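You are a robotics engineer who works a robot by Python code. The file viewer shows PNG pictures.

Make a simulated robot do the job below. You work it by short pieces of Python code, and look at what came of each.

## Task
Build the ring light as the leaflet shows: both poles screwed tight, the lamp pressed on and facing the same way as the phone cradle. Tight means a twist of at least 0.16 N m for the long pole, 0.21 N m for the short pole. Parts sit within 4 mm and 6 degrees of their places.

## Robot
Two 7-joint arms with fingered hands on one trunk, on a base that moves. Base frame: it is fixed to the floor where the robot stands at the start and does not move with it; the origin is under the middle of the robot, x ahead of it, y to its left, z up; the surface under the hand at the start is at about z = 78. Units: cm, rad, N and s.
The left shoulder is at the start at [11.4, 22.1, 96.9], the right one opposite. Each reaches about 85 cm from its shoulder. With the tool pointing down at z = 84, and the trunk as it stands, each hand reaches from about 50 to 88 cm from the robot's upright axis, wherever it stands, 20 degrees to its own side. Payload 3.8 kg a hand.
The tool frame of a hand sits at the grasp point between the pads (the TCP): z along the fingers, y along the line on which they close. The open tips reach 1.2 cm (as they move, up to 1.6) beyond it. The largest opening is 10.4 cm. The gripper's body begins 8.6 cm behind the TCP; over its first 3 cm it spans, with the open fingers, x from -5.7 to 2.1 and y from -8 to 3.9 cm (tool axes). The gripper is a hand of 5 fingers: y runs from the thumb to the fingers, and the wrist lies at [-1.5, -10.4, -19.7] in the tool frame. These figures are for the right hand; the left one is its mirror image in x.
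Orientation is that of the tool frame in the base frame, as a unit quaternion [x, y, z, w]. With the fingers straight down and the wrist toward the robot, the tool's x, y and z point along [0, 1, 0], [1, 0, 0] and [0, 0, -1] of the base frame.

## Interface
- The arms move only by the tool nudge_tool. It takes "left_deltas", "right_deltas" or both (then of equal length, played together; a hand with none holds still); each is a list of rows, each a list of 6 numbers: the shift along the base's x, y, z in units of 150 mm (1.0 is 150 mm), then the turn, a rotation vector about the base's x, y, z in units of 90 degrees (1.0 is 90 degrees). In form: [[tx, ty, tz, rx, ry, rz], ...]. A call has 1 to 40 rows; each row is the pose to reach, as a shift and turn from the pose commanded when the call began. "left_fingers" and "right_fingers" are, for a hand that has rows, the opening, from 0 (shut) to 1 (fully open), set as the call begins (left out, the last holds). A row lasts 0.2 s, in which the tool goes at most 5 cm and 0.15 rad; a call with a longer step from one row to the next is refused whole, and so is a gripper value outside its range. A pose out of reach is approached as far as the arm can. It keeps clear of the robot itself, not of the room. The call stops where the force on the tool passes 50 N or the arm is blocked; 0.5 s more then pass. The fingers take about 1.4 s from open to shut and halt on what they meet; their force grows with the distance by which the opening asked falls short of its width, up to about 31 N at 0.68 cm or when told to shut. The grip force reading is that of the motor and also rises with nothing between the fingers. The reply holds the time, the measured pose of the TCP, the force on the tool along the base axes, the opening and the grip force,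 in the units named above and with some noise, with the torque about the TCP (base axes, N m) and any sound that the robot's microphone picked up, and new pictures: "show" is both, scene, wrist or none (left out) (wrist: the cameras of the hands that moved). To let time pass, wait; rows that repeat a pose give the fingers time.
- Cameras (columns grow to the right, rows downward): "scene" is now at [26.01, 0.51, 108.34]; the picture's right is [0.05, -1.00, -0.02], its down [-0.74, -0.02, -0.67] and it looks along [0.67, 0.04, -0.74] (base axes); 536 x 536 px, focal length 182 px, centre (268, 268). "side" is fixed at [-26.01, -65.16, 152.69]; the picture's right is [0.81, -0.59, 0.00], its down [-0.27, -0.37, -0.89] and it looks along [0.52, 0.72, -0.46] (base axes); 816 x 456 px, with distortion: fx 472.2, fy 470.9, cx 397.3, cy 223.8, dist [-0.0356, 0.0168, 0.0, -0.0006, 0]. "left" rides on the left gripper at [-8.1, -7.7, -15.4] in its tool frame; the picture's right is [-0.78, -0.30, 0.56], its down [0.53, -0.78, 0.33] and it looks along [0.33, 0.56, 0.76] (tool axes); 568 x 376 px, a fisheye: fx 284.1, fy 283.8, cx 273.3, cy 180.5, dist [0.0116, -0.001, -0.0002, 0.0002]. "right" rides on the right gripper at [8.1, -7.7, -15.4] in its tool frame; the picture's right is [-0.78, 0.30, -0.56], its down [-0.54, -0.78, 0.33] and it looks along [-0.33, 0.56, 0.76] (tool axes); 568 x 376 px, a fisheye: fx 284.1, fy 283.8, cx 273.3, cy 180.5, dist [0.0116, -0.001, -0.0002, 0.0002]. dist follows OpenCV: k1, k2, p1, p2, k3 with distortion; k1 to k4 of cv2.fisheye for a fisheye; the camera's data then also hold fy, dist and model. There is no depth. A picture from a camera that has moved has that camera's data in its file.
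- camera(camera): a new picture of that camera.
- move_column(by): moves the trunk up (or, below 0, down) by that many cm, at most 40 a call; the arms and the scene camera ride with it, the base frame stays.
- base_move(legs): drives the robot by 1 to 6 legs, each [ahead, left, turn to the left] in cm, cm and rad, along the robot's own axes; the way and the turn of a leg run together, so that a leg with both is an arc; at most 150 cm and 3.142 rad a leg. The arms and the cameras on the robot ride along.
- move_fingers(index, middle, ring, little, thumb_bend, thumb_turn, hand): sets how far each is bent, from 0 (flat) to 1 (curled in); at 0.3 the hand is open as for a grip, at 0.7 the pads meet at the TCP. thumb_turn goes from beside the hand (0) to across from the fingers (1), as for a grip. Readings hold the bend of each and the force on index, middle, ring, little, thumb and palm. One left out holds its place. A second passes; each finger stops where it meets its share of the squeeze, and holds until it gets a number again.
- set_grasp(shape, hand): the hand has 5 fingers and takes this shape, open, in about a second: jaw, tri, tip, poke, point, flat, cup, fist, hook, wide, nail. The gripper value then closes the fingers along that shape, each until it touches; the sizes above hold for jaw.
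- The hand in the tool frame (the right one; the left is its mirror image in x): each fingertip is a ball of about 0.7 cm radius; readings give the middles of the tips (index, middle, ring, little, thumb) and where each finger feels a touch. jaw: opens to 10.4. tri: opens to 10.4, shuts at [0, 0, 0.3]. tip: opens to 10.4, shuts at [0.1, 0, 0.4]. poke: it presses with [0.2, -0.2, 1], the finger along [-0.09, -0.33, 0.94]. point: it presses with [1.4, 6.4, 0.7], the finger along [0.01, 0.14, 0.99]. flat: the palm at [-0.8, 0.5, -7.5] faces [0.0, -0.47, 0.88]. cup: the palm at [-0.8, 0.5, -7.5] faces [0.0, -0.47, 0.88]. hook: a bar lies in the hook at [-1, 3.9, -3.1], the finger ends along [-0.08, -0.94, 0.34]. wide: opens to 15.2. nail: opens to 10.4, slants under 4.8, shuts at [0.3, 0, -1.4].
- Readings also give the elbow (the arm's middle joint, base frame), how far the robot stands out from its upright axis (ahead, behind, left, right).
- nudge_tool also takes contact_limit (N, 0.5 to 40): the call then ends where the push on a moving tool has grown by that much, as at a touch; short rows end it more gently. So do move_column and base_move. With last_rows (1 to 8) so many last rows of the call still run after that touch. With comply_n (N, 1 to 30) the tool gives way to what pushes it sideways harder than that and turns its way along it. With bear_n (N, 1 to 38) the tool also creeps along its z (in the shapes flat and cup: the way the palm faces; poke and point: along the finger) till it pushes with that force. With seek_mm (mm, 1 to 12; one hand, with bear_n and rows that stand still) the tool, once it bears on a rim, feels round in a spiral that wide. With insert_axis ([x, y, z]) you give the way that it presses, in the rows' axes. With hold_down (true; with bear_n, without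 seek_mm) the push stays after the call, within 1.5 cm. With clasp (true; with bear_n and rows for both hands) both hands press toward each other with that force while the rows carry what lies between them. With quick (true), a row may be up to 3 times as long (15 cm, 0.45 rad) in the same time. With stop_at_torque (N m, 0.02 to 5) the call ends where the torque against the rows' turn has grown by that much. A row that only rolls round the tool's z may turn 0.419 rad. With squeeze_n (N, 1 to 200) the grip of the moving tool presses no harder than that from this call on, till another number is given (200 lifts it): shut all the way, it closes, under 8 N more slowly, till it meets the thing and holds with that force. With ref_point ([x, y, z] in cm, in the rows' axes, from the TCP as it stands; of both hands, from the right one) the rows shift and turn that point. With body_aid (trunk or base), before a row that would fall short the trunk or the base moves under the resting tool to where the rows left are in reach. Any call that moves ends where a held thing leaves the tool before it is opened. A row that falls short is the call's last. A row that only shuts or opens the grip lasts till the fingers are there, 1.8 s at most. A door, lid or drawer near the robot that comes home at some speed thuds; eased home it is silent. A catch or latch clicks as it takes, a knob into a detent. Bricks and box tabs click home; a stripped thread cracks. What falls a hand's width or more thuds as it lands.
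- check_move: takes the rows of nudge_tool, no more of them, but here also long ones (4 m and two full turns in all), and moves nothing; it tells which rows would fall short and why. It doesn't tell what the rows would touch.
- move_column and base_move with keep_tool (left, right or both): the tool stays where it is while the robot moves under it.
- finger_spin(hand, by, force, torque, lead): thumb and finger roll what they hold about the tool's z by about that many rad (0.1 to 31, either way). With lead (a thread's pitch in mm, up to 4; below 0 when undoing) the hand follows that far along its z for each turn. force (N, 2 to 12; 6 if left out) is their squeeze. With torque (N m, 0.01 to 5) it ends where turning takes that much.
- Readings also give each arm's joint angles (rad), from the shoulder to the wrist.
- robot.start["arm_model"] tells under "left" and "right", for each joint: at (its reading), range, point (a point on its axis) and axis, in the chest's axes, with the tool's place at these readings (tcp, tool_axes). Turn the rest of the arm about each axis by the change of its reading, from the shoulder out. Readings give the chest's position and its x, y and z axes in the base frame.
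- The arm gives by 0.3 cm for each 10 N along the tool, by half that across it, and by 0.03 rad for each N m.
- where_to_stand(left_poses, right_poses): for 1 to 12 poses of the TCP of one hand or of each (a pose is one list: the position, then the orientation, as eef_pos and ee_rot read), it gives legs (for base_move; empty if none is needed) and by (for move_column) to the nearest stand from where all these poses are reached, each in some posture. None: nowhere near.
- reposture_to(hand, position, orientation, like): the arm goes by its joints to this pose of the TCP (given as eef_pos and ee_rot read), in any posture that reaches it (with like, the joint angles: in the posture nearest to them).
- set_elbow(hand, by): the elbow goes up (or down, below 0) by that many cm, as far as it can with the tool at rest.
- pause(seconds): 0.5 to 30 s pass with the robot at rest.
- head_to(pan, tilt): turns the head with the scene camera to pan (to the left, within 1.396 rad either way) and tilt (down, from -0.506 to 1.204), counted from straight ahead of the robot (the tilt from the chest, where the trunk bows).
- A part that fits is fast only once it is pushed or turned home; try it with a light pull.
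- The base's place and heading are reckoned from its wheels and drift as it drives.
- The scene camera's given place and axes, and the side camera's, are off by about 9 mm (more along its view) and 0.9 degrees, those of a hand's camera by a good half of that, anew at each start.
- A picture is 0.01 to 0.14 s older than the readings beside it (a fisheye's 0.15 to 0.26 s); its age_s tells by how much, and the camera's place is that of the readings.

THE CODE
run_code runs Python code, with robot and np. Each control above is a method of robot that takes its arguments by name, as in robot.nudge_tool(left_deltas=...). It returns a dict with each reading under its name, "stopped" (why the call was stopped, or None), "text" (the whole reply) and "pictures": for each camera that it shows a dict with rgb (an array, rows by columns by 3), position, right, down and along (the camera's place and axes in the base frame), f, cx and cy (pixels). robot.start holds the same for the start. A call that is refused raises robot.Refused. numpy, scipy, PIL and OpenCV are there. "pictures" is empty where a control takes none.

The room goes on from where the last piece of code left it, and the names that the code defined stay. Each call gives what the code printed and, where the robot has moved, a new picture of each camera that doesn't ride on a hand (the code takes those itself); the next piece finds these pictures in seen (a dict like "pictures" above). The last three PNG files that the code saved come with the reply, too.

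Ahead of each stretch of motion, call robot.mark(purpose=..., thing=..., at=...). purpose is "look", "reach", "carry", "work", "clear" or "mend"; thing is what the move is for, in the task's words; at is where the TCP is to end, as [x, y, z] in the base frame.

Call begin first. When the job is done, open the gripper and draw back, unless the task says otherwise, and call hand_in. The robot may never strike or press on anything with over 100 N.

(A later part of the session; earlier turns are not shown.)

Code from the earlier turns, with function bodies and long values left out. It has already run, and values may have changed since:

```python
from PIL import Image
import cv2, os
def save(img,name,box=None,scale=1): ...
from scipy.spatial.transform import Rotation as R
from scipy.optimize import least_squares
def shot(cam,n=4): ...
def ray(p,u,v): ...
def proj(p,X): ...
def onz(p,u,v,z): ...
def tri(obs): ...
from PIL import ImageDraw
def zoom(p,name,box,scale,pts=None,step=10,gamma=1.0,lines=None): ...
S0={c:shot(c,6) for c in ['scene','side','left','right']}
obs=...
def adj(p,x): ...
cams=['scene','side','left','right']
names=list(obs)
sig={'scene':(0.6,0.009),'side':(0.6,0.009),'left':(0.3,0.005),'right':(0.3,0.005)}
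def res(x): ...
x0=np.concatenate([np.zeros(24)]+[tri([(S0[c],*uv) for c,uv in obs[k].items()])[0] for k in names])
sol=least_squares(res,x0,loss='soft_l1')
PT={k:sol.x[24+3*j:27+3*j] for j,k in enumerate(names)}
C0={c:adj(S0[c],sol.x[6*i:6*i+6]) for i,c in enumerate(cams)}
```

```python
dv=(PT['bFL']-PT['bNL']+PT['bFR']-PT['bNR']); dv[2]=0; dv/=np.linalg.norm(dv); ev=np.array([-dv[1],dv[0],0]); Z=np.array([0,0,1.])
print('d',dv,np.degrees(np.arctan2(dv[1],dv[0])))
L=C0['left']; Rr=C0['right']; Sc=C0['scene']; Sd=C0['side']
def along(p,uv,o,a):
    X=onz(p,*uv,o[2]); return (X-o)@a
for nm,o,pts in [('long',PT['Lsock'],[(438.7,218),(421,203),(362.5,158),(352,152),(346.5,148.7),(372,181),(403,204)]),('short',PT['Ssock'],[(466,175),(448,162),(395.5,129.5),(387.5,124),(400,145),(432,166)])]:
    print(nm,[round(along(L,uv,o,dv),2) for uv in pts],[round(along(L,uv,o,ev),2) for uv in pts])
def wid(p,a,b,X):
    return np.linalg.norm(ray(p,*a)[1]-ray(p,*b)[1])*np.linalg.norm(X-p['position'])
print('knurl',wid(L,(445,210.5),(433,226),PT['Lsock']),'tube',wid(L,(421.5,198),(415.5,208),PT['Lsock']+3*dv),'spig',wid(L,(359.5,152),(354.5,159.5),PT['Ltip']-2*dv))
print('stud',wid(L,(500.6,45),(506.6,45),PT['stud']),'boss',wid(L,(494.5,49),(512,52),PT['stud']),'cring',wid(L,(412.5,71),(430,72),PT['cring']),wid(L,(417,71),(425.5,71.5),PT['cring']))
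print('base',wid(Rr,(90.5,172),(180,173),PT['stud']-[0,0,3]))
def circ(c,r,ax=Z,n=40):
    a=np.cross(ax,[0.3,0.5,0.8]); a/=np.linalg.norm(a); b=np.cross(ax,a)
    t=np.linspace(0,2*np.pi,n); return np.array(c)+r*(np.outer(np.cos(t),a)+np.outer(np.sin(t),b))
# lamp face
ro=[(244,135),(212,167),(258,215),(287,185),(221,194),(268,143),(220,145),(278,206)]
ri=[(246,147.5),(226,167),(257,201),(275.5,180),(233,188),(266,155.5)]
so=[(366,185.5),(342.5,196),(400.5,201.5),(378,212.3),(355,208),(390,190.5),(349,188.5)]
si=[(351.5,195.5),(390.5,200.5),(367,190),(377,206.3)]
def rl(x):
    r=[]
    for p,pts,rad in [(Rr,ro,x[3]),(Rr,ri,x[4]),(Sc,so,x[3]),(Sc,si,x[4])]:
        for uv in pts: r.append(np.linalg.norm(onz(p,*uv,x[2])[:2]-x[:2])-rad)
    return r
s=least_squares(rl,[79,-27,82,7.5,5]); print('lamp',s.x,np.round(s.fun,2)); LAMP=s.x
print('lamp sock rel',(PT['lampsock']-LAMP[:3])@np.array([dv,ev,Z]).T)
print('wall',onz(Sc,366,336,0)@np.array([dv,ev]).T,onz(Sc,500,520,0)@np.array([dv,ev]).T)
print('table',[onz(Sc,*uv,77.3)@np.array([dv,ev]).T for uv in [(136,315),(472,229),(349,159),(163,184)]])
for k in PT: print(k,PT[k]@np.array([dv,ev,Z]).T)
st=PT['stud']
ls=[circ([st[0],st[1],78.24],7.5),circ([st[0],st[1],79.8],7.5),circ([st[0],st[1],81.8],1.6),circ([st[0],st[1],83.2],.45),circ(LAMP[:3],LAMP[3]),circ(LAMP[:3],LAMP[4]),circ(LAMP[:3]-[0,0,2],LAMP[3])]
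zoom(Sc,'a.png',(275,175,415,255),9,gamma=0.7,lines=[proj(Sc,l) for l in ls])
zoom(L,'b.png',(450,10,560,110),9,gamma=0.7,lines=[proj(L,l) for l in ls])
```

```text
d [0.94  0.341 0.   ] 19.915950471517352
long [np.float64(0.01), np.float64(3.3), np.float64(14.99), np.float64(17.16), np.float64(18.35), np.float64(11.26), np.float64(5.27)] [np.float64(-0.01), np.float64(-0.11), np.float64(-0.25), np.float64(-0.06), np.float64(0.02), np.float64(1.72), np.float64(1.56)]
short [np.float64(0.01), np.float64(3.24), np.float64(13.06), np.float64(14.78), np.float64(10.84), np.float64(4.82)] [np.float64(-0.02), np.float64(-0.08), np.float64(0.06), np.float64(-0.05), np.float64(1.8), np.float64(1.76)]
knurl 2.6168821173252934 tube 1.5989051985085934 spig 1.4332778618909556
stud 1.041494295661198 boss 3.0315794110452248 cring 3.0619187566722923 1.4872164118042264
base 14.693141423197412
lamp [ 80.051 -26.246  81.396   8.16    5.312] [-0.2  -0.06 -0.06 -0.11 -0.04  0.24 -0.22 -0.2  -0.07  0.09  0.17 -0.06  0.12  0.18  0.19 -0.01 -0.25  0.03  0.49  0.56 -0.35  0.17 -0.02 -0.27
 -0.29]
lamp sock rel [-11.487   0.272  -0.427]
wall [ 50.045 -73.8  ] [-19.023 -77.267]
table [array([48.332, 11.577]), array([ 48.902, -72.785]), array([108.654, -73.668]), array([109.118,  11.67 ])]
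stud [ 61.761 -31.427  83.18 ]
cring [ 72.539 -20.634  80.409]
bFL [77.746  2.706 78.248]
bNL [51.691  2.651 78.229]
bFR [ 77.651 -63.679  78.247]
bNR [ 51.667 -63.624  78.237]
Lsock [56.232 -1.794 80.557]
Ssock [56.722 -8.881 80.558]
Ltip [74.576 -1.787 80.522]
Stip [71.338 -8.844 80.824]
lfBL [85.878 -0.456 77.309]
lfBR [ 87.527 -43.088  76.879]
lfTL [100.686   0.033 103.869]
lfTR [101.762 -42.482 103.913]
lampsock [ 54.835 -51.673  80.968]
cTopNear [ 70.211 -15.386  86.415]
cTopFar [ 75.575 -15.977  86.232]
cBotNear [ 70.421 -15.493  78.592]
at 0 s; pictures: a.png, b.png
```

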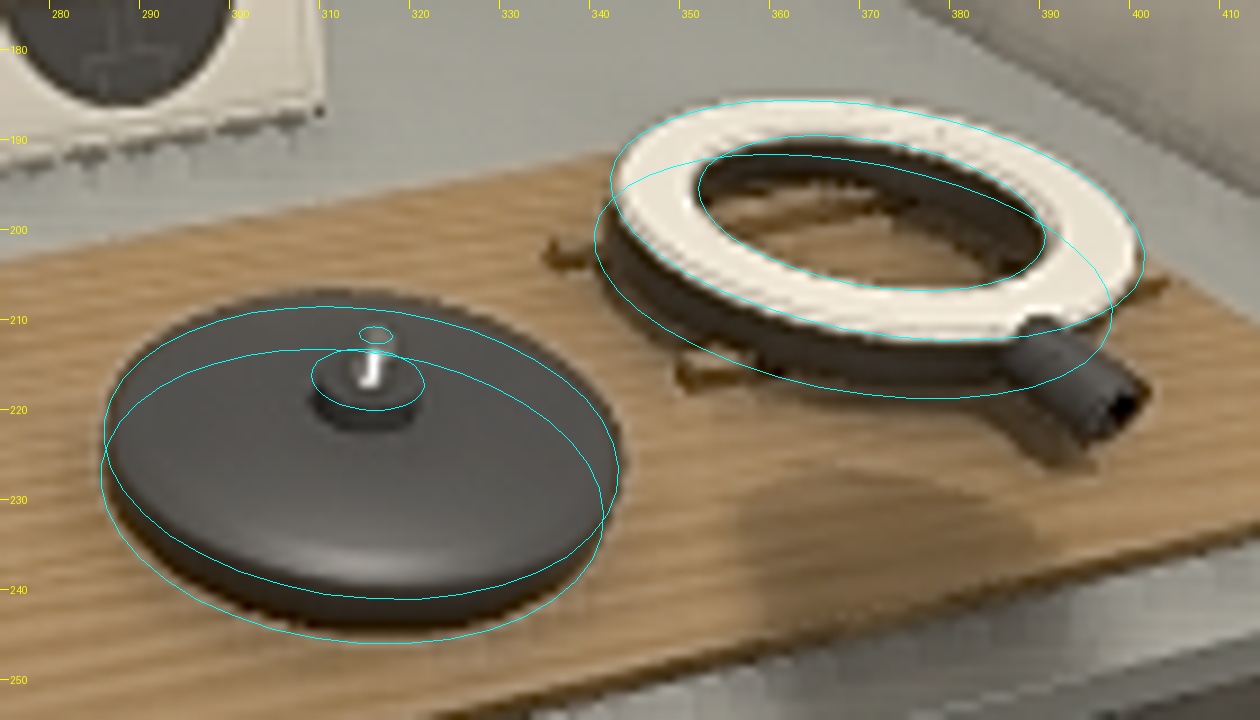

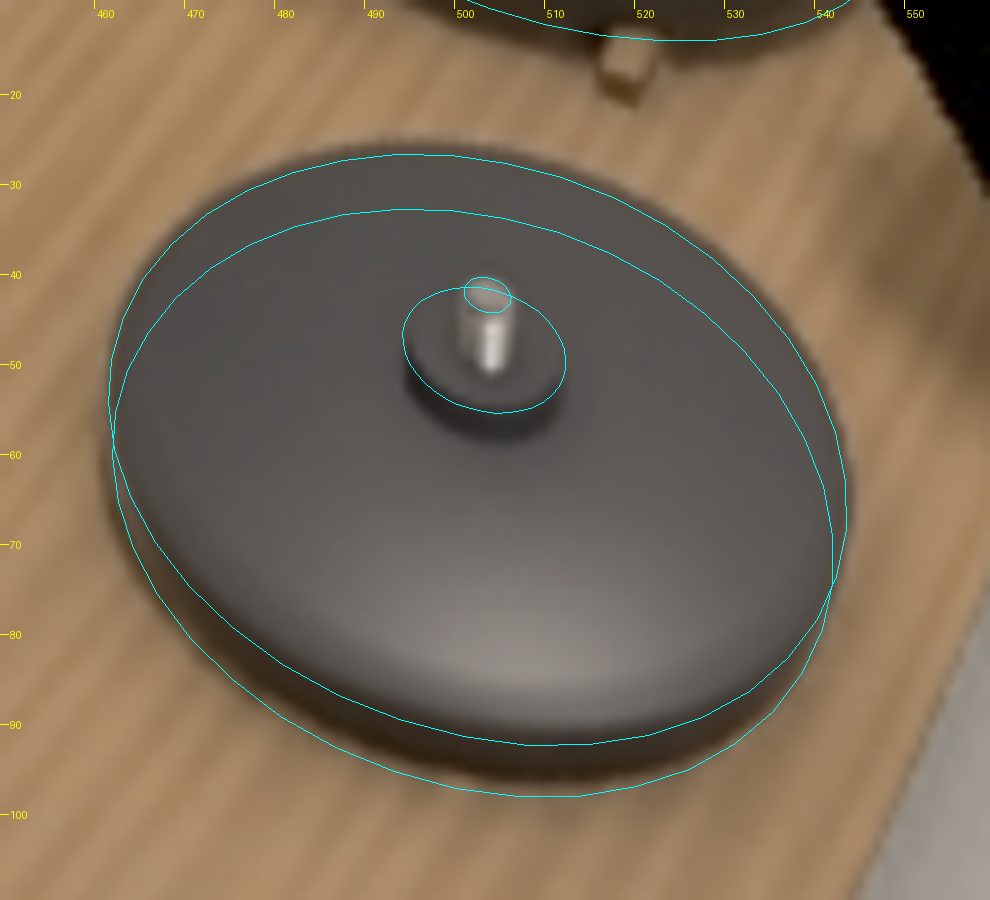

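```python
def cyl(o,a,segs):
    ls=[]
    for s0,s1,r in segs:
        ls+= [circ(o+a*s0,r,a),circ(o+a*s1,r,a)]
    return ls
LONG=[(0,3.2,1.6),(3.2,15,1.1),(15,17.1,.7),(17.1,18.4,.4)]
SHORT=[(0,3.2,1.6),(3.2,13,1.1),(13,14.7,.6)]
ls=cyl(PT['Lsock'],dv,LONG)+cyl(PT['Ssock'],dv,SHORT)+cyl(PT['cring'],-Z,[(0,2.1,1.5),(0,0,.75)])
zoom(L,'a.png',(335,55,480,235),7,gamma=0.7,lines=[proj(L,l) for l in ls])
zoom(Sc,'b.png',(185,180,285,275),10,gamma=0.7,lines=[proj(Sc,l) for l in ls])
AM=robot.start['arm_model']
def fk(h,q,chest):
    m=AM[h]; Rc,pc=chest
    Rm=np.eye(3); t=np.zeros(3); pts=[]; axs=[]
    for i in range(7):
        a=np.array(m['axis'][i]); a=a/np.linalg.norm(a); p=np.array(m['point'][i])
        pts.append(Rc@(Rm@p+t)+pc); axs.append(Rc@Rm@a)
        Ri=R.from_rotvec(a*(q[i]-m['at'][i])).as_matrix()
        t=Rm@(p-Ri@p)+t; Rm=Rm@Ri
    return Rc@(Rm@np.array(m['tcp'])+t)+pc, Rc@Rm@np.array(m['tool_axes']).T, np.array(pts), np.array(axs)
def chest_of(r): return np.array(r['chest axes']).T, np.array(r['chest position'])
CH=chest_of(robot.start)
for h in ['left','right']:
    p,Rm,pts,axs=fk(h,robot.start[h+'_joint angles'],CH); print(p,Rm,pts,(pts-p)@Rm,axs@Rm,sep='\n')
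```

```text
[ 54.147  29.068 104.199]
[[-0.001  1.    -0.001]
 [ 1.     0.001  0.001]
 [ 0.001 -0.001 -1.   ]]
[[ 11.405  15.33   96.972]
 [ 11.405  22.24   96.972]
 [ 16.608  29.268  96.412]
 [ 30.222  44.764  97.463]
 [ 35.943  41.633 106.208]
 [ 43.71   30.542 123.932]
 [ 47.02   30.546 119.538]]
[[-13.71  -42.748   7.245]
 [ -6.8   -42.743   7.25 ]
 [  0.223 -37.534   7.811]
 [ 15.709 -23.909   6.763]
 [ 12.58  -18.196  -1.988]
 [  1.495 -10.449 -19.726]
 [  1.494  -7.136 -15.334]]
[[-1.    -0.001 -0.001]
 [ 0.001  0.108 -0.994]
 [-0.802 -0.593 -0.065]
 [-0.51   0.625  0.591]
 [ 0.497 -0.347  0.795]
 [-0.836 -0.438  0.33 ]
 [-0.    -0.602 -0.799]]
[ 58.188 -20.576 108.309]
[[-0.     1.    -0.   ]
 [ 1.     0.    -0.001]
 [-0.001 -0.    -1.   ]]
[[ 11.405 -15.08   96.972]
 [ 11.405 -21.98   96.972]
 [ 18.013 -27.618  98.173]
 [ 34.449 -39.071 103.183]
 [ 40.229 -34.905 111.436]
 [ 47.751 -22.065 128.041]
 [ 51.055 -22.067 123.653]]
[[  5.524 -46.777  11.347]
 [ -1.376 -46.78   11.352]
 [ -7.018 -40.174  10.153]
 [-18.481 -23.745   5.147]
 [-14.323 -17.966  -3.111]
 [ -1.498 -10.443 -19.728]
 [ -1.499  -7.138 -15.34 ]]
[[-1.    -0.     0.001]
 [ 0.001  0.179  0.984]
 [-0.643  0.753 -0.137]
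 [-0.516 -0.558 -0.65 ]
 [ 0.575  0.337 -0.745]
 [ 0.78  -0.499  0.376]
 [-0.     0.602  0.799]]
at 0 s; pictures: a.png, b.png
```

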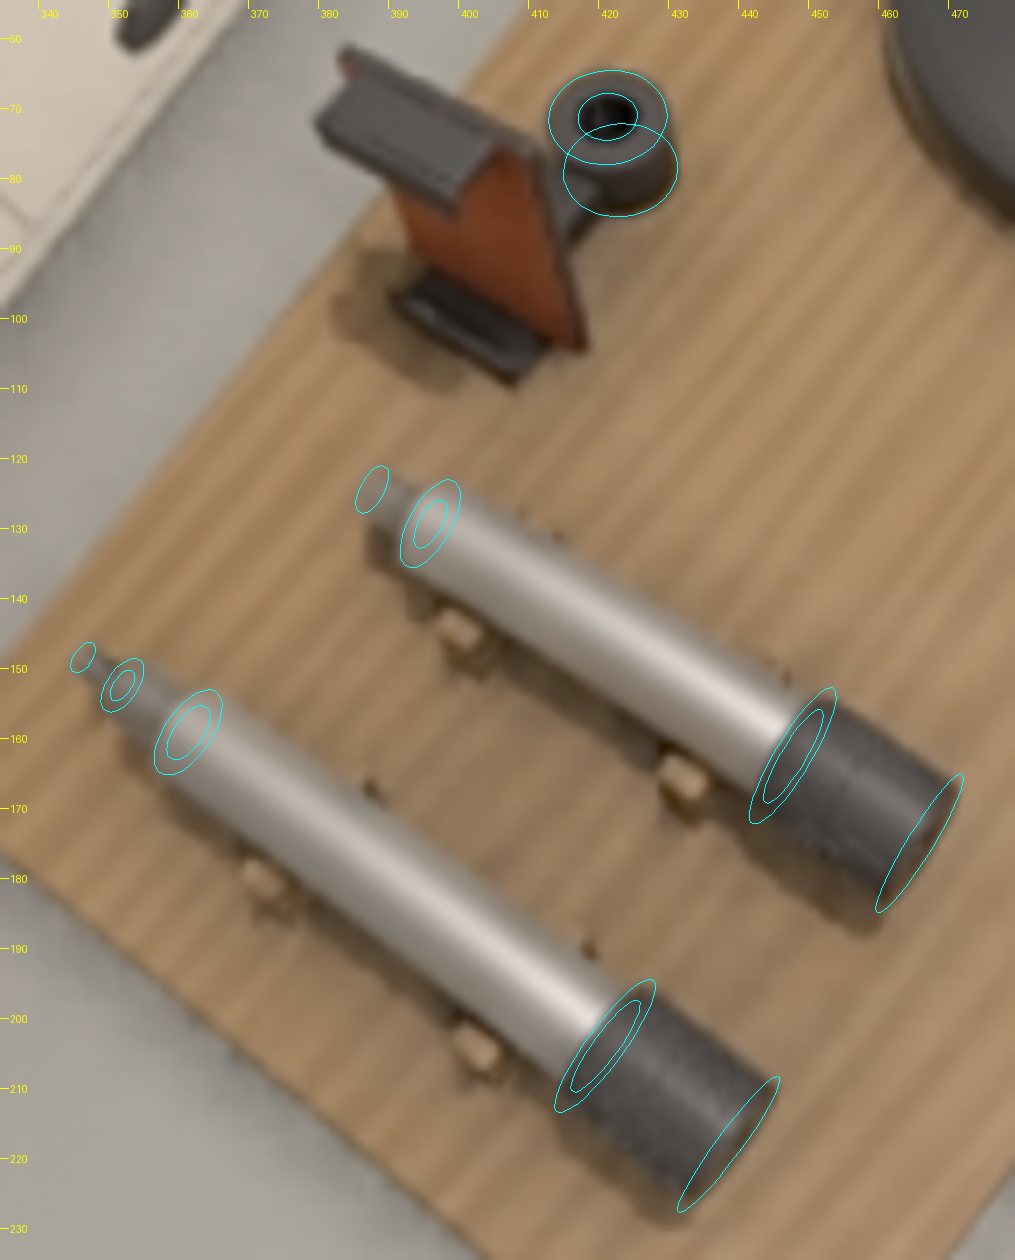

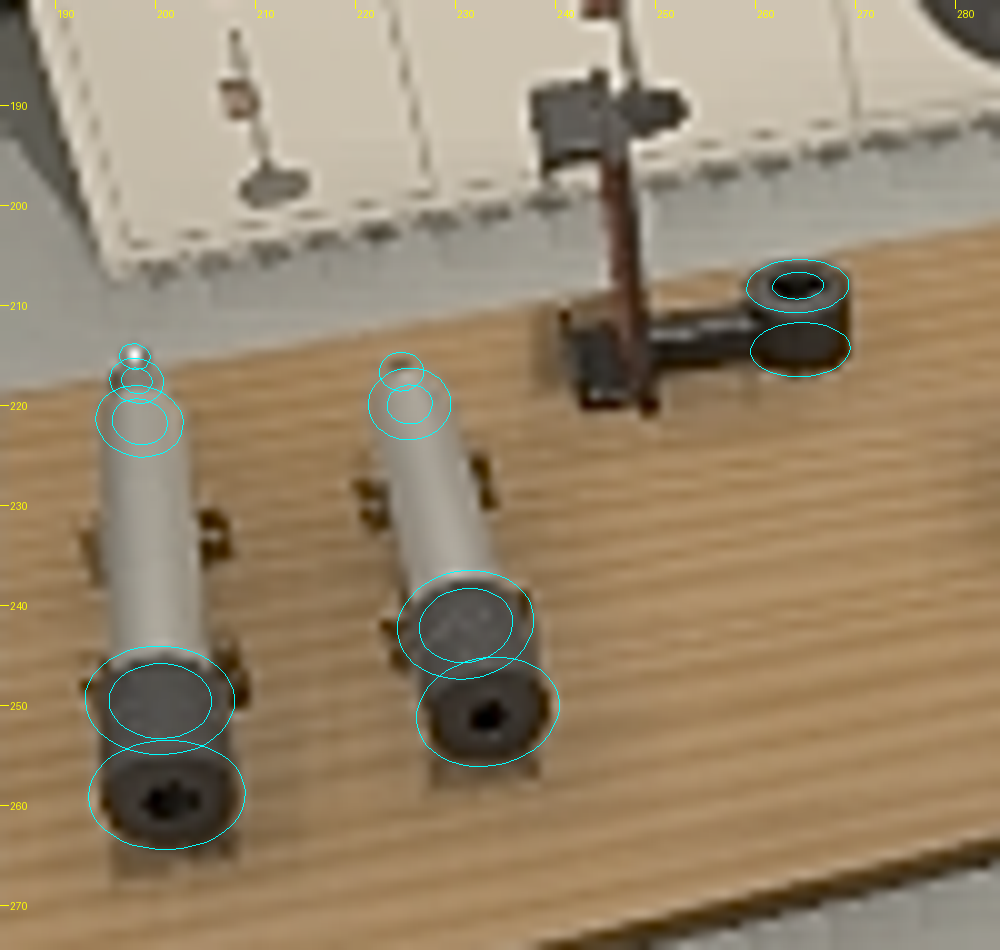

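```python
LONG=[(0,3.2,1.4),(3.2,15,1.1),(15,17.1,.7),(17.1,18.4,.4)]
SHORT=[(0,3.2,1.4),(3.2,13,1.1),(13,14.7,.6)]
def frame(y,z):
    z=np.array(z,float); z/=np.linalg.norm(z); y=np.array(y,float); y-=z*(y@z); y/=np.linalg.norm(y)
    return np.stack([np.cross(y,z),y,z],1)
def Rz(deg): return R.from_euler('z',deg,degrees=True).as_matrix()
def hv(deg): return np.array([np.cos(np.radians(deg)),np.sin(np.radians(deg)),0])
def pose(r,h): return np.array(r[h+'_eef_pos'],float),R.from_quat(r[h+'_ee_rot']).as_matrix()
def row(P0,P1):
    return list((P1[0]-P0[0])/15)+list(R.from_matrix(P1[1]@P0[1].T).as_rotvec()/(np.pi/2))
RNG=np.array(AM['left']['range'])
def ik(h,P,q0,chest,w=0.02):
    mid=RNG.mean(1); hw=(RNG[:,1]-RNG[:,0])/2
    def f(q):
        p,Rm,_,_=fk(h,q,chest)
        return np.concatenate([(p-P[0]),30*R.from_matrix(Rm@P[1].T).as_rotvec(),w*10*((q-mid)/hw)**3,w*5*(q-q0)])
    s=least_squares(f,np.clip(q0,RNG[:,0]+1e-3,RNG[:,1]-1e-3),bounds=(RNG[:,0],RNG[:,1]))
    return s.x,np.linalg.norm(s.fun[:6])
from scipy.spatial.transform import Slerp
def interp(A,B,t): return A[0]+(B[0]-A[0])*t, R.from_rotvec(t*R.from_matrix(B[1]@A[1].T).as_rotvec()).as_matrix()@A[1]
def sim(h,poses,q0,chest,n=5,verbose=True):
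    q=np.array(q0,float); A=fk(h,q,chest)[:2]
    for B in poses:
        worst=0
        for t in np.linspace(0,1,n+1)[1:]:
            q,e=ik(h,interp(A,B,t),q,chest); worst=max(worst,e)
        pts=fk(h,q,chest)[2]
        if verbose: print('  ',np.round(B[0],1),'q',np.round(q,2),'err %.2f worst %.2f'%(e,worst),'elbow',np.round(pts[3]),'wrist',np.round(pts[5]))
        A=B
    return q
r0=robot.start; PL=pose(r0,'left'); PR=pose(r0,'right'); ST=PT['stud'].copy()
g=PT['Lsock']+8*dv
cands={'A':[(g+8*Z,frame(ev,-Z)),(g,frame(ev,-Z)),(g+12*Z,frame(ev,-Z)),(ST+10*Z,frame(hv(20),hv(-70))),(ST+7*Z,frame(hv(20),hv(-70)))],
'B':[(g+8*Z,frame(-ev,-Z)),(g,frame(-ev,-Z)),(g+12*Z,frame(-ev,-Z)),(ST+10*Z,frame(hv(-90),hv(0))),(ST+7*Z,frame(hv(-90),hv(0)))]}
CH2=(np.eye(3),np.array([5,0.13,110]))
for k,c in cands.items():
    print(k); sim('left',c,r0['left_joint angles'],CH); print(' high'); sim('left',c,r0['left_joint angles'],CH2)
    print(robot.check_move(left_deltas=[row(PL,p) for p in c])['text'])
for yaw in [0,30,60]:
    c=[(np.array([ST[0],ST[1],z]),frame(hv(yaw),-Z)) for z in [105,95.5,110.5,118]]
    print('spin',yaw); sim('right',c,r0['right_joint angles'],CH); print(' high'); sim('right',c,r0['right_joint angles'],CH2)
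    print(robot.check_move(right_deltas=[row(PR,p) for p in c])['text'])
```

```text
A
   [61.  20.2 88.6] q [ 2.5   0.32 -2.13  1.21  1.85 -2.01  2.56] err 0.00 worst 0.00 elbow [ 37.  29. 111.] wrist [ 63.  10. 108.]
   [61.  20.2 80.6] q [ 2.37  0.35 -2.14  1.28  1.79 -1.9   2.66] err 0.00 worst 0.00 elbow [ 38.  30. 107.] wrist [ 63.  10. 100.]
   [61.  20.2 92.6] q [ 2.61  0.26 -2.24  1.14  1.96 -2.01  2.48] err 0.00 worst 0.00 elbow [ 35.  27. 113.] wrist [ 63.  10. 112.]
   [68.8 -8.5 93.2] q [ 1.14  0.31 -0.76  1.76  0.15 -0.6   2.14] err 0.00 worst 0.00 elbow [33. 29. 78.] wrist [52.  6. 92.]
   [68.8 -8.5 90.2] q [ 0.97  0.17 -0.61  1.74  0.2  -0.56  1.86] err 0.00 worst 0.00 elbow [30. 26. 74.] wrist [52.  6. 89.]
 high
   [61.  20.2 88.6] q [ 1.84  0.29 -2.11  1.13  1.7  -1.85  2.62] err 0.00 worst 0.00 elbow [ 37.  28. 116.] wrist [ 63.  10. 108.]
   [61.  20.2 80.6] q [ 1.64  0.29 -2.03  1.07  1.54 -1.8   2.65] err 0.00 worst 0.00 elbow [ 38.  28. 111.] wrist [ 63.  10. 100.]
   [61.  20.2 92.6] q [ 1.93  0.29 -2.13  1.12  1.75 -1.89  2.58] err 0.00 worst 0.00 elbow [ 36.  28. 119.] wrist [ 63.  10. 112.]
   [68.8 -8.5 93.2] q [ 0.56  0.2  -0.71  1.5   0.04 -0.26  2.03] err 0.00 worst 0.00 elbow [26. 26. 87.] wrist [52.  6. 92.]
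   [68.8 -8.5 90.2] q [ 0.48  0.12 -0.61  1.43  0.26 -0.19  1.67] err 0.00 worst 0.00 elbow [25. 24. 85.] wrist [52.  6. 89.]
every row is in reach
left fingertips at the last pose, as now bent (base frame): [[74.3, -6.7, 90.8], [74.5, -6.8, 89.1], [74.4, -6.4, 87.4], [73.5, -4.7, 85.9], [63.3, -10.6, 90.2]]
B
   [61.  20.2 88.6] q [ 1.85  0.92 -1.11  1.5   1.87 -1.43 -0.63] err 0.00 worst 0.00 elbow [31. 44. 96.] wrist [ 59.  31. 108.]
   [61.  20.2 80.6] q [ 1.67  0.96 -1.1   1.56  1.81 -1.3  -0.69] err 0.00 worst 0.00 elbow [30. 45. 93.] wrist [ 59.  31. 100.]
   [61.  20.2 92.6] q [ 1.95  0.89 -1.12  1.44  1.9  -1.49 -0.61] err 0.00 worst 0.00 elbow [32. 43. 98.] wrist [ 59.  31. 112.]
   [68.8 -8.5 93.2] q [ 1.52  0.42 -1.18  1.82  0.02 -0.68 -0.46] err 0.00 worst 0.00 elbow [37. 32. 87.] wrist [49.  2. 95.]
   [68.8 -8.5 90.2] q [ 1.41  0.4  -1.14  1.81 -0.05 -0.65 -0.49] err 0.00 worst 0.00 elbow [36. 31. 84.] wrist [49.  2. 92.]
 high
   [61.  20.2 88.6] q [ 1.22  0.88 -1.11  1.44  1.77 -1.24 -0.78] err 0.00 worst 0.00 elbow [ 29.  43. 104.] wrist [ 59.  31. 108.]
   [61.  20.2 80.6] q [ 1.02  0.83 -1.03  1.39  1.67 -1.16 -0.87] err 0.00 worst 0.00 elbow [ 28.  42. 100.] wrist [ 59.  31. 100.]
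   [61.  20.2 92.6] q [ 1.26  0.87 -1.05  1.44  1.76 -1.33 -0.74] err 0.00 worst 0.00 elbow [ 29.  43. 105.] wrist [ 59.  31. 112.]
   [68.8 -8.5 93.2] q [ 0.76  0.29 -1.03  1.6  -0.29 -0.41 -0.52] err 0.00 worst 0.00 elbow [30. 28. 90.] wrist [49.  2. 95.]
   [68.8 -8.5 90.2] q [ 0.73  0.29 -1.06  1.55 -0.46 -0.36 -0.36] err 0.00 worst 0.00 elbow [29. 28. 90.] wrist [49.  2. 92.]
every row is in reach
left fingertips at the last pose, as now bent (base frame): [[69.1, -14.2, 89.6], [69.2, -14.3, 91.3], [68.8, -14.4, 93.0], [66.9, -14.1, 94.5], [69.0, -2.5, 90.2]]
spin 0
   [ 68.8  -8.5 105. ] q [ 2.44  0.37 -1.49  1.11 -1.71  1.53 -2.4 ] err 0.00 worst 0.00 elbow [ 36. -30. 110.] wrist [ 58. -10. 125.]
   [68.8 -8.5 95.5] q [ 2.3   0.5  -1.55  1.37 -1.8   1.41 -2.25] err 0.00 worst 0.00 elbow [ 37. -33. 106.] wrist [ 58. -10. 115.]
   [ 68.8  -8.5 110.5] q [ 2.52  0.25 -1.47  0.87 -1.68  1.59 -2.53] err 0.00 worst 0.00 elbow [ 36. -26. 113.] wrist [ 58. -10. 130.]
   [ 68.8  -8.5 118. ] q [ 2.65 -0.09 -1.44  0.2  -1.68  1.63 -2.86] err 0.82 worst 0.82 elbow [ 33. -17. 116.] wrist [ 58. -10. 137.]
 high
   [ 68.8  -8.5 105. ] q [ 1.93  0.46 -1.68  1.31 -1.76  1.28 -2.26] err 0.00 worst 0.00 elbow [ 35. -32. 119.] wrist [ 58. -10. 125.]
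   [68.8 -8.5 95.5] q [ 1.79  0.51 -1.73  1.41 -1.91  1.16 -2.14] err 0.00 worst 0.00 elbow [ 35. -34. 115.] wrist [ 58. -10. 115.]
   [ 68.8  -8.5 110.5] q [ 2.01  0.41 -1.65  1.19 -1.69  1.35 -2.34] err 0.00 worst 0.00 elbow [ 34. -31. 122.] wrist [ 58. -10. 130.]
   [ 68.8  -8.5 118. ] q [ 2.11  0.29 -1.63  0.95 -1.6   1.44 -2.48] err 0.00 worst 0.00 elbow [ 34. -28. 125.] wrist [ 58. -10. 138.]
right hand would fall short: row 4 (row 4: the arm is stretched; short by 1.5 cm and 0.0 rad; the last pose is in reach with the trunk moved by 5.0 cm; with body_aid the robot looks for a place from which the rows are in reach)
right fingertips at the last pose, as now bent (base frame): [[74.5, -8.0, 117.9], [74.6, -9.7, 117.8], [74.6, -11.4, 118.2], [74.4, -12.9, 120.1], [62.8, -8.6, 118.0]]
spin 30
   [ 68.8  -8.5 105. ] q [ 2.34  0.41 -1.33  1.04 -1.55  1.45 -2.99] err 0.00 worst 0.00 elbow [ 37. -31. 108.] wrist [ 60. -15. 125.]
   [68.8 -8.5 95.5] q [ 2.19  0.56 -1.39  1.31 -1.61  1.29 -2.88] err 0.00 worst 0.00 elbow [ 37. -35. 104.] wrist [ 60. -15. 115.]
   [ 68.8  -8.5 110.5] q [ 2.41  0.34 -1.28  0.91 -1.57  1.53 -3.  ] err 1.31 worst 1.31 elbow [ 37. -29. 110.] wrist [ 59. -15. 130.]
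   [ 68.8  -8.5 118. ] q [ 2.53  0.26 -1.26  0.76 -1.57  1.58 -3.  ] err 4.07 worst 4.07 elbow [ 35. -27. 114.] wrist [ 57. -15. 135.]
 high
   [ 68.8  -8.5 105. ] q [ 1.81  0.53 -1.5   1.23 -1.57  1.18 -2.92] err 0.00 worst 0.00 elbow [ 35. -34. 116.] wrist [ 60. -15. 125.]
   [68.8 -8.5 95.5] q [ 1.68  0.58 -1.58  1.34 -1.67  1.01 -2.86] err 0.00 worst 0.00 elbow [ 35. -36. 113.] wrist [ 60. -15. 115.]
   [ 68.8  -8.5 110.5] q [ 1.88  0.46 -1.46  1.11 -1.53  1.28 -2.98] err 0.00 worst 0.00 elbow [ 35. -32. 119.] wrist [ 60. -15. 130.]
   [ 68.8  -8.5 118. ] q [ 1.95  0.37 -1.34  0.96 -1.57  1.42 -3.  ] err 1.17 worst 1.17 elbow [ 35. -30. 121.] wrist [ 59. -15. 137.]
right hand would fall short: row 3, 4 (row 3: joint 7 at its end (1 is at the shoulder); short by 3.1 cm and 0.0 rad; the last pose is in reach with the trunk moved by 5.0 cm; with body_aid the robot looks for a place from which the rows are in reach)
right fingertips at the last pose, as now bent (base frame): [[73.4, -5.1, 117.9], [74.4, -6.6, 117.8], [75.2, -8.0, 118.2], [75.8, -9.4, 120.1], [63.6, -11.5, 118.0]]
spin 60
   [ 68.8  -8.5 105. ] q [ 2.17  0.55 -1.13  1.41 -1.57  1.44 -3.  ] err 11.04 worst 11.04 elbow [ 37. -35. 104.] wrist [ 55. -15. 122.]
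   [68.8 -8.5 95.5] q [ 2.13  0.65 -1.34  1.55 -1.57  1.23 -3.  ] err 9.88 worst 10.77 elbow [ 36. -37. 102.] wrist [ 56. -14. 114.]
   [ 68.8  -8.5 110.5] q [ 2.23  0.49 -1.05  1.31 -1.57  1.53 -3.  ] err 11.98 worst 11.98 elbow [ 37. -33. 106.] wrist [ 54. -15. 127.]
   [ 68.8  -8.5 118. ] q [ 2.32  0.42 -0.97  1.17 -1.57  1.61 -3.  ] err 13.69 worst 13.69 elbow [ 37. -32. 109.] wrist [ 53. -16. 133.]
 high
   [ 68.8  -8.5 105. ] q [ 1.8   0.64 -1.51  1.53 -1.57  1.08 -3.  ] err 10.65 worst 10.65 elbow [ 33. -37. 116.] wrist [ 55. -14. 123.]
   [68.8 -8.5 95.5] q [ 1.84  0.65 -1.83  1.58 -1.57  0.79 -3.  ] err 9.64 worst 10.44 elbow [ 33. -37. 116.] wrist [ 56. -14. 114.]
   [ 68.8  -8.5 110.5] q [ 1.79  0.6  -1.36  1.47 -1.57  1.22 -3.  ] err 11.29 worst 11.29 elbow [ 34. -36. 116.] wrist [ 55. -14. 128.]
   [ 68.8  -8.5 118. ] q [ 1.82  0.54 -1.2   1.36 -1.57  1.38 -3.  ] err 12.34 worst 12.34 elbow [ 34. -35. 118.] wrist [ 54. -14. 135.]
right hand would fall short: row 1, 2, 3, 4 (row 1: joint 7 at its end (1 is at the shoulder); short by 7.1 cm and 0.454 rad; no clear posture reaches the last pose from here; it does with the base 10.0 cm ahead and 0.0 to the left and the trunk moved by 15.0; it does with the tool turned by [0.14, -0.506, 0.0] rad about the base axes; with body_aid the robot looks for a place from which the rows are in reach)
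right fingertips at the last pose, as now bent (base frame): [[71.1, -3.2, 117.9], [72.6, -4.0, 117.8], [74.1, -4.9, 118.2], [75.3, -5.8, 120.1], [65.8, -13.7, 118.0]]
at 0 s; pictures: scene, side
```

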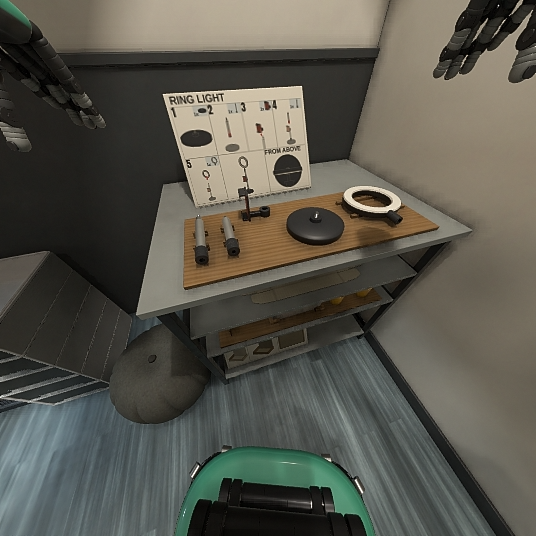

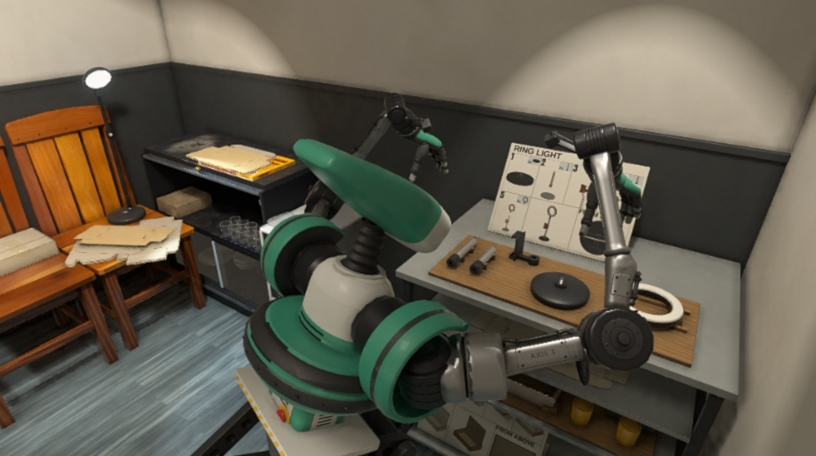

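```python
def pq(P): return list(map(float,P[0]))+list(map(float,R.from_matrix(P[1]).as_quat()))
LC=np.array([LAMP[0],LAMP[1],80.6]); g12=LC+6.7*dv
def SZ(z): return np.array([ST[0],ST[1],z])
for b,dz in [(0,0),(0,12),(8,12),(14,12)]:
    ch=(CH[0],CH[1]+[b,0,dz]); print('=== base',b,'up',dz)
    q=sim('right',[(SZ(96),frame(hv(0),-Z)),(PT['cring']-[0,0,.9],frame(dv,-Z)),(SZ(103),frame(hv(30),-Z)),(SZ(117),frame(hv(0),-Z)),(g12,frame(dv,-Z))],r0['right_joint angles'],ch)
    for fac in [200,160,125,100]:
        print(' facing',fac); sim('right',[(np.array([78,-26,112.]),frame(Z+dv,dv-Z)),(SZ(133),frame(Z,-hv(fac)))],q,ch)
Lp=[(g,frame(-ev,-Z)),(SZ(90),frame(hv(-90),hv(0))),(SZ(108),frame(hv(-90),hv(0)))]
Rp=[(SZ(96),frame(hv(0),-Z)),(PT['cring']-[0,0,.9],frame(dv,-Z)),(SZ(117),frame(hv(0),-Z)),(g12,frame(dv,-Z)),(SZ(133),frame(Z,-hv(130)))]
print(robot.where_to_stand(left_poses=[pq(p) for p in Lp],right_poses=[pq(p) for p in Rp])['text'])
print(robot.where_to_stand(left_poses=[pq(p) for p in Lp],right_poses=[pq(p) for p in Rp[:3]])['text'])
for nm,o in {'postS1':[(L,400.3,144.7),(Sc,221.3,228.7)],'postS2':[(L,432,165.7),(Sc,223.7,242.5)],'postSr1':[(Sc,232.7,226),(Rr,31.3,106.5),(Sd,494,254)],'postSr2':[(Rr,17,137.5),(Sd,485.3,263.7)]}.items():
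    X,e=tri(o); print(nm,(X-PT['Ssock'])@np.array([dv,ev,Z]).T,e)
```

```text
=== base 0 up 0
   [68.8 -8.5 96. ] q [ 2.31  0.49 -1.54  1.36 -1.8   1.42 -2.26] err 0.00 worst 0.00 elbow [ 37. -33. 107.] wrist [ 58. -10. 116.]
   [75.2  5.3 79.5] q [ 2.02  0.06 -1.63  0.85 -1.79  1.   -2.61] err 0.00 worst 0.00 elbow [ 41. -21.  99.] wrist [66.  0. 99.]
   [ 68.8  -8.5 103. ] q [ 2.31  0.45 -1.35  1.11 -1.56  1.42 -2.96] err 0.00 worst 0.00 elbow [ 37. -32. 107.] wrist [ 60. -15. 123.]
   [ 68.8  -8.5 117. ] q [ 2.64 -0.08 -1.45  0.21 -1.67  1.63 -2.85] err 0.31 worst 0.31 elbow [ 33. -17. 116.] wrist [ 58. -10. 137.]
   [ 86.4 -24.   80.6] q [ 2.05  0.48 -1.74  0.81 -1.57  0.82 -3.  ] err 6.56 worst 6.56 elbow [ 39. -33.  99.] wrist [ 71. -25.  99.]
 facing 200
   [ 78. -26. 112.] q [ 2.35  0.93 -1.52  1.31 -1.58  0.56 -3.  ] err 0.48 worst 0.48 elbow [ 30. -44. 105.] wrist [ 58. -34. 118.]
   [ 68.8  -8.5 133. ] q [ 1.68  0.05 -0.18  1.61 -2.86  0.64 -3.  ] err 0.37 worst 0.37 elbow [ 40. -23.  92.] wrist [ 51. -17. 123.]
 facing 160
   [ 78. -26. 112.] q [ 2.35  0.93 -1.52  1.31 -1.58  0.56 -3.  ] err 0.48 worst 0.48 elbow [ 30. -44. 105.] wrist [ 58. -34. 118.]
   [ 68.8  -8.5 133. ] q [ 2.96  0.29 -2.13  1.48 -2.86  1.32 -1.37] err 0.00 worst 0.01 elbow [ 28. -28. 120.] wrist [ 50.  -3. 123.]
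 facing 125
   [ 78. -26. 112.] q [ 2.35  0.93 -1.52  1.31 -1.58  0.56 -3.  ] err 0.48 worst 0.48 elbow [ 30. -44. 105.] wrist [ 58. -34. 118.]
   [ 68.8  -8.5 133. ] q [ 2.74 -0.15 -2.16  0.84 -2.79  1.65 -1.78] err 0.00 worst 0.00 elbow [ 33. -15. 116.] wrist [ 56.   7. 123.]
 facing 100
   [ 78. -26. 112.] q [ 2.35  0.93 -1.52  1.31 -1.58  0.56 -3.  ] err 0.48 worst 0.48 elbow [ 30. -44. 105.] wrist [ 58. -34. 118.]
   [ 68.8  -8.5 133. ] q [ 2.51 -0.4  -2.3   0.28 -2.86  1.67 -2.06] err 3.74 worst 3.74 elbow [ 34.  -9. 109.] wrist [ 60.   8. 121.]
=== base 0 up 12
   [68.8 -8.5 96. ] q [ 2.13  0.57 -1.62  1.53 -1.96  1.26 -2.11] err 0.00 worst 0.00 elbow [ 37. -35. 114.] wrist [ 58. -10. 116.]
   [75.2  5.3 79.5] q [ 1.83  0.02 -1.71  0.77 -1.88  0.81 -2.57] err 0.00 worst 0.00 elbow [ 40. -20. 105.] wrist [66.  0. 99.]
   [ 68.8  -8.5 103. ] q [ 2.14  0.6  -1.45  1.39 -1.64  1.2  -2.84] err 0.00 worst 0.00 elbow [ 37. -36. 114.] wrist [ 60. -15. 123.]
   [ 68.8  -8.5 117. ] q [ 2.44  0.37 -1.49  1.11 -1.71  1.53 -2.4 ] err 0.00 worst 0.00 elbow [ 36. -30. 122.] wrist [ 58. -10. 137.]
   [ 86.4 -24.   80.6] q [ 1.89  0.44 -1.82  0.75 -1.57  0.62 -3.  ] err 6.55 worst 6.55 elbow [ 39. -32. 107.] wrist [ 70. -25. 100.]
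 facing 200
   [ 78. -26. 112.] q [ 2.15  1.05 -1.56  1.49 -1.78  0.34 -2.85] err 0.01 worst 0.01 elbow [ 28. -46. 112.] wrist [ 58. -35. 119.]
   [ 68.8  -8.5 133. ] q [ 1.31  0.12 -0.2   1.85 -2.86  0.5  -3.  ] err 0.92 worst 0.92 elbow [ 37. -25.  94.] wrist [ 51. -18. 123.]
 facing 160
   [ 78. -26. 112.] q [ 2.15  1.05 -1.56  1.49 -1.78  0.34 -2.85] err 0.01 worst 0.01 elbow [ 28. -46. 112.] wrist [ 58. -35. 119.]
   [ 68.8  -8.5 133. ] q [ 2.96  0.22 -2.36  1.73 -2.86  1.55 -1.06] err 0.00 worst 2.65 elbow [ 28. -26. 132.] wrist [ 50.  -3. 123.]
 facing 125
   [ 78. -26. 112.] q [ 2.15  1.05 -1.56  1.49 -1.78  0.34 -2.85] err 0.01 worst 0.01 elbow [ 28. -46. 112.] wrist [ 58. -35. 119.]
   [ 68.8  -8.5 133. ] q [ 2.7  -0.1  -2.27  1.17 -2.74  1.9  -1.54] err 0.00 worst 0.02 elbow [ 34. -17. 127.] wrist [ 56.   7. 123.]
 facing 100
   [ 78. -26. 112.] q [ 2.15  1.05 -1.56  1.49 -1.78  0.34 -2.85] err 0.01 worst 0.01 elbow [ 28. -46. 112.] wrist [ 58. -35. 119.]
   [ 68.8  -8.5 133. ] q [ 2.37 -0.4  -2.35  0.39 -2.86  1.89 -1.92] err 1.04 worst 1.04 elbow [ 36.  -9. 118.] wrist [ 63.  10. 122.]
=== base 8 up 12
   [68.8 -8.5 96. ] q [ 2.15  0.72 -1.61  1.89 -1.99  1.37 -1.92] err 0.00 worst 0.00 elbow [ 43. -39. 114.] wrist [ 58. -10. 116.]
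   [75.2  5.3 79.5] q [ 1.89  0.25 -1.78  1.33 -2.11  0.91 -2.16] err 0.00 worst 0.00 elbow [ 48. -26. 107.] wrist [66.  0. 99.]
   [ 68.8  -8.5 103. ] q [ 2.15  0.78 -1.42  1.77 -1.68  1.25 -2.63] err 0.00 worst 0.00 elbow [ 42. -41. 114.] wrist [ 60. -15. 123.]
   [ 68.8  -8.5 117. ] q [ 2.48  0.55 -1.45  1.51 -1.67  1.62 -2.2 ] err 0.00 worst 0.00 elbow [ 42. -35. 123.] wrist [ 58. -10. 137.]
   [ 86.4 -24.   80.6] q [ 1.92  0.63 -1.81  1.03 -1.57  0.68 -3.  ] err 1.98 worst 1.98 elbow [ 45. -37. 108.] wrist [ 75. -28. 100.]
 facing 200
   [ 78. -26. 112.] q [ 2.04  1.29 -1.4   1.85 -2.01  0.44 -2.62] err 0.00 worst 0.00 elbow [ 30. -49. 110.] wrist [ 58. -35. 119.]
   [ 68.8  -8.5 133. ] q [ 1.21  0.1  -0.16  2.15 -2.86  0.71 -3.  ] err 1.62 worst 1.62 elbow [ 43. -25.  92.] wrist [ 51. -18. 123.]
 facing 160
   [ 78. -26. 112.] q [ 2.04  1.29 -1.4   1.85 -2.01  0.44 -2.62] err 0.00 worst 0.00 elbow [ 30. -49. 110.] wrist [ 58. -35. 119.]
   [ 68.8  -8.5 133. ] q [ 2.97  0.37 -2.14  1.98 -2.86  1.75 -1.26] err 1.42 worst 2.22 elbow [ 36. -30. 132.] wrist [ 50.  -2. 123.]
 facing 125
   [ 78. -26. 112.] q [ 2.04  1.29 -1.4   1.85 -2.01  0.44 -2.62] err 0.00 worst 0.00 elbow [ 30. -49. 110.] wrist [ 58. -35. 119.]
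   [ 68.8  -8.5 133. ] q [ 2.97 -0.1  -2.34  1.51 -2.47  2.01 -1.41] err 0.83 worst 0.83 elbow [ 36. -17. 132.] wrist [ 57.   7. 123.]
 facing 100
   [ 78. -26. 112.] q [ 2.04  1.29 -1.4   1.85 -2.01  0.44 -2.62] err 0.00 worst 0.00 elbow [ 30. -49. 110.] wrist [ 58. -35. 119.]
   [ 68.8  -8.5 133. ] q [ 2.81 -0.38 -2.57  0.96 -2.3   2.01 -1.75] err 3.63 worst 3.63 elbow [ 39. -10. 128.] wrist [ 64.  11. 125.]
=== base 14 up 12
   [68.8 -8.5 96. ] q [ 2.18  0.8  -1.6   2.12 -1.99  1.45 -1.8 ] err 0.00 worst 0.00 elbow [ 47. -41. 114.] wrist [ 58. -10. 116.]
   [75.2  5.3 79.5] q [ 1.9   0.35 -1.79  1.61 -2.23  1.   -1.97] err 0.00 worst 0.00 elbow [ 54. -29. 107.] wrist [66.  0. 99.]
   [ 68.8  -8.5 103. ] q [ 2.15  0.89 -1.38  2.01 -1.68  1.3  -2.5 ] err 0.00 worst 0.00 elbow [ 45. -43. 114.] wrist [ 60. -15. 123.]
   [ 68.8  -8.5 117. ] q [ 2.52  0.65 -1.41  1.74 -1.61  1.69 -2.06] err 0.00 worst 0.00 elbow [ 46. -37. 123.] wrist [ 58. -10. 137.]
   [ 86.4 -24.   80.6] q [ 1.81  0.83 -1.61  1.31 -1.75  0.77 -2.94] err 0.00 worst 0.00 elbow [ 47. -41. 106.] wrist [ 77. -29. 100.]
 facing 200
   [ 78. -26. 112.] q [ 1.9   1.47 -1.23  2.08 -2.05  0.49 -2.54] err 0.00 worst 0.00 elbow [ 31. -51. 110.] wrist [ 58. -35. 119.]
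   [ 68.8  -8.5 133. ] q [ 1.16  0.08 -0.13  2.35 -2.86  0.87 -3.  ] err 2.09 worst 2.09 elbow [ 48. -24.  90.] wrist [ 51. -19. 123.]
 facing 160
   [ 78. -26. 112.] q [ 1.9   1.47 -1.23  2.08 -2.05  0.49 -2.54] err 0.00 worst 0.00 elbow [ 31. -51. 110.] wrist [ 58. -35. 119.]
   [ 68.8  -8.5 133. ] q [ 2.97  0.47 -1.99  2.17 -2.86  1.88 -1.38] err 1.30 worst 1.30 elbow [ 41. -33. 132.] wrist [ 49.  -2. 123.]
 facing 125
   [ 78. -26. 112.] q [ 1.9   1.47 -1.23  2.08 -2.05  0.49 -2.54] err 0.00 worst 0.00 elbow [ 31. -51. 110.] wrist [ 58. -35. 119.]
   [ 68.8  -8.5 133. ] q [ 2.97  0.04 -2.18  1.62 -2.61  2.01 -1.56] err 6.13 worst 6.13 elbow [ 42. -21. 133.] wrist [ 60.   6. 125.]
 facing 100
   [ 78. -26. 112.] q [ 1.9   1.47 -1.23  2.08 -2.05  0.49 -2.54] err 0.00 worst 0.00 elbow [ 31. -51. 110.] wrist [ 58. -35. 119.]
   [ 68.8  -8.5 133. ] q [ 2.97 -0.4  -2.57  1.1  -2.15  2.01 -1.72] err 6.60 worst 6.60 elbow [ 41.  -9. 130.] wrist [ 67.  12. 126.]
legs: [[15.0, 0.0, 0.0], [0.0, 0.0, 0.262]]
by: 0.0
legs: [[15.0, 7.5, 0.0]]
by: 10.0
postS1 [11.352  1.501 -1.292] [0.13, 0.13]
postS2 [ 5.094  1.59  -1.069] [0.18, 0.18]
postSr1 [10.941 -1.427 -0.512] [0.34, 0.06, 0.29]
postSr2 [ 5.008 -1.372 -0.428] [0.01, 0.01]
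at 0 s; pictures: scene, side
```

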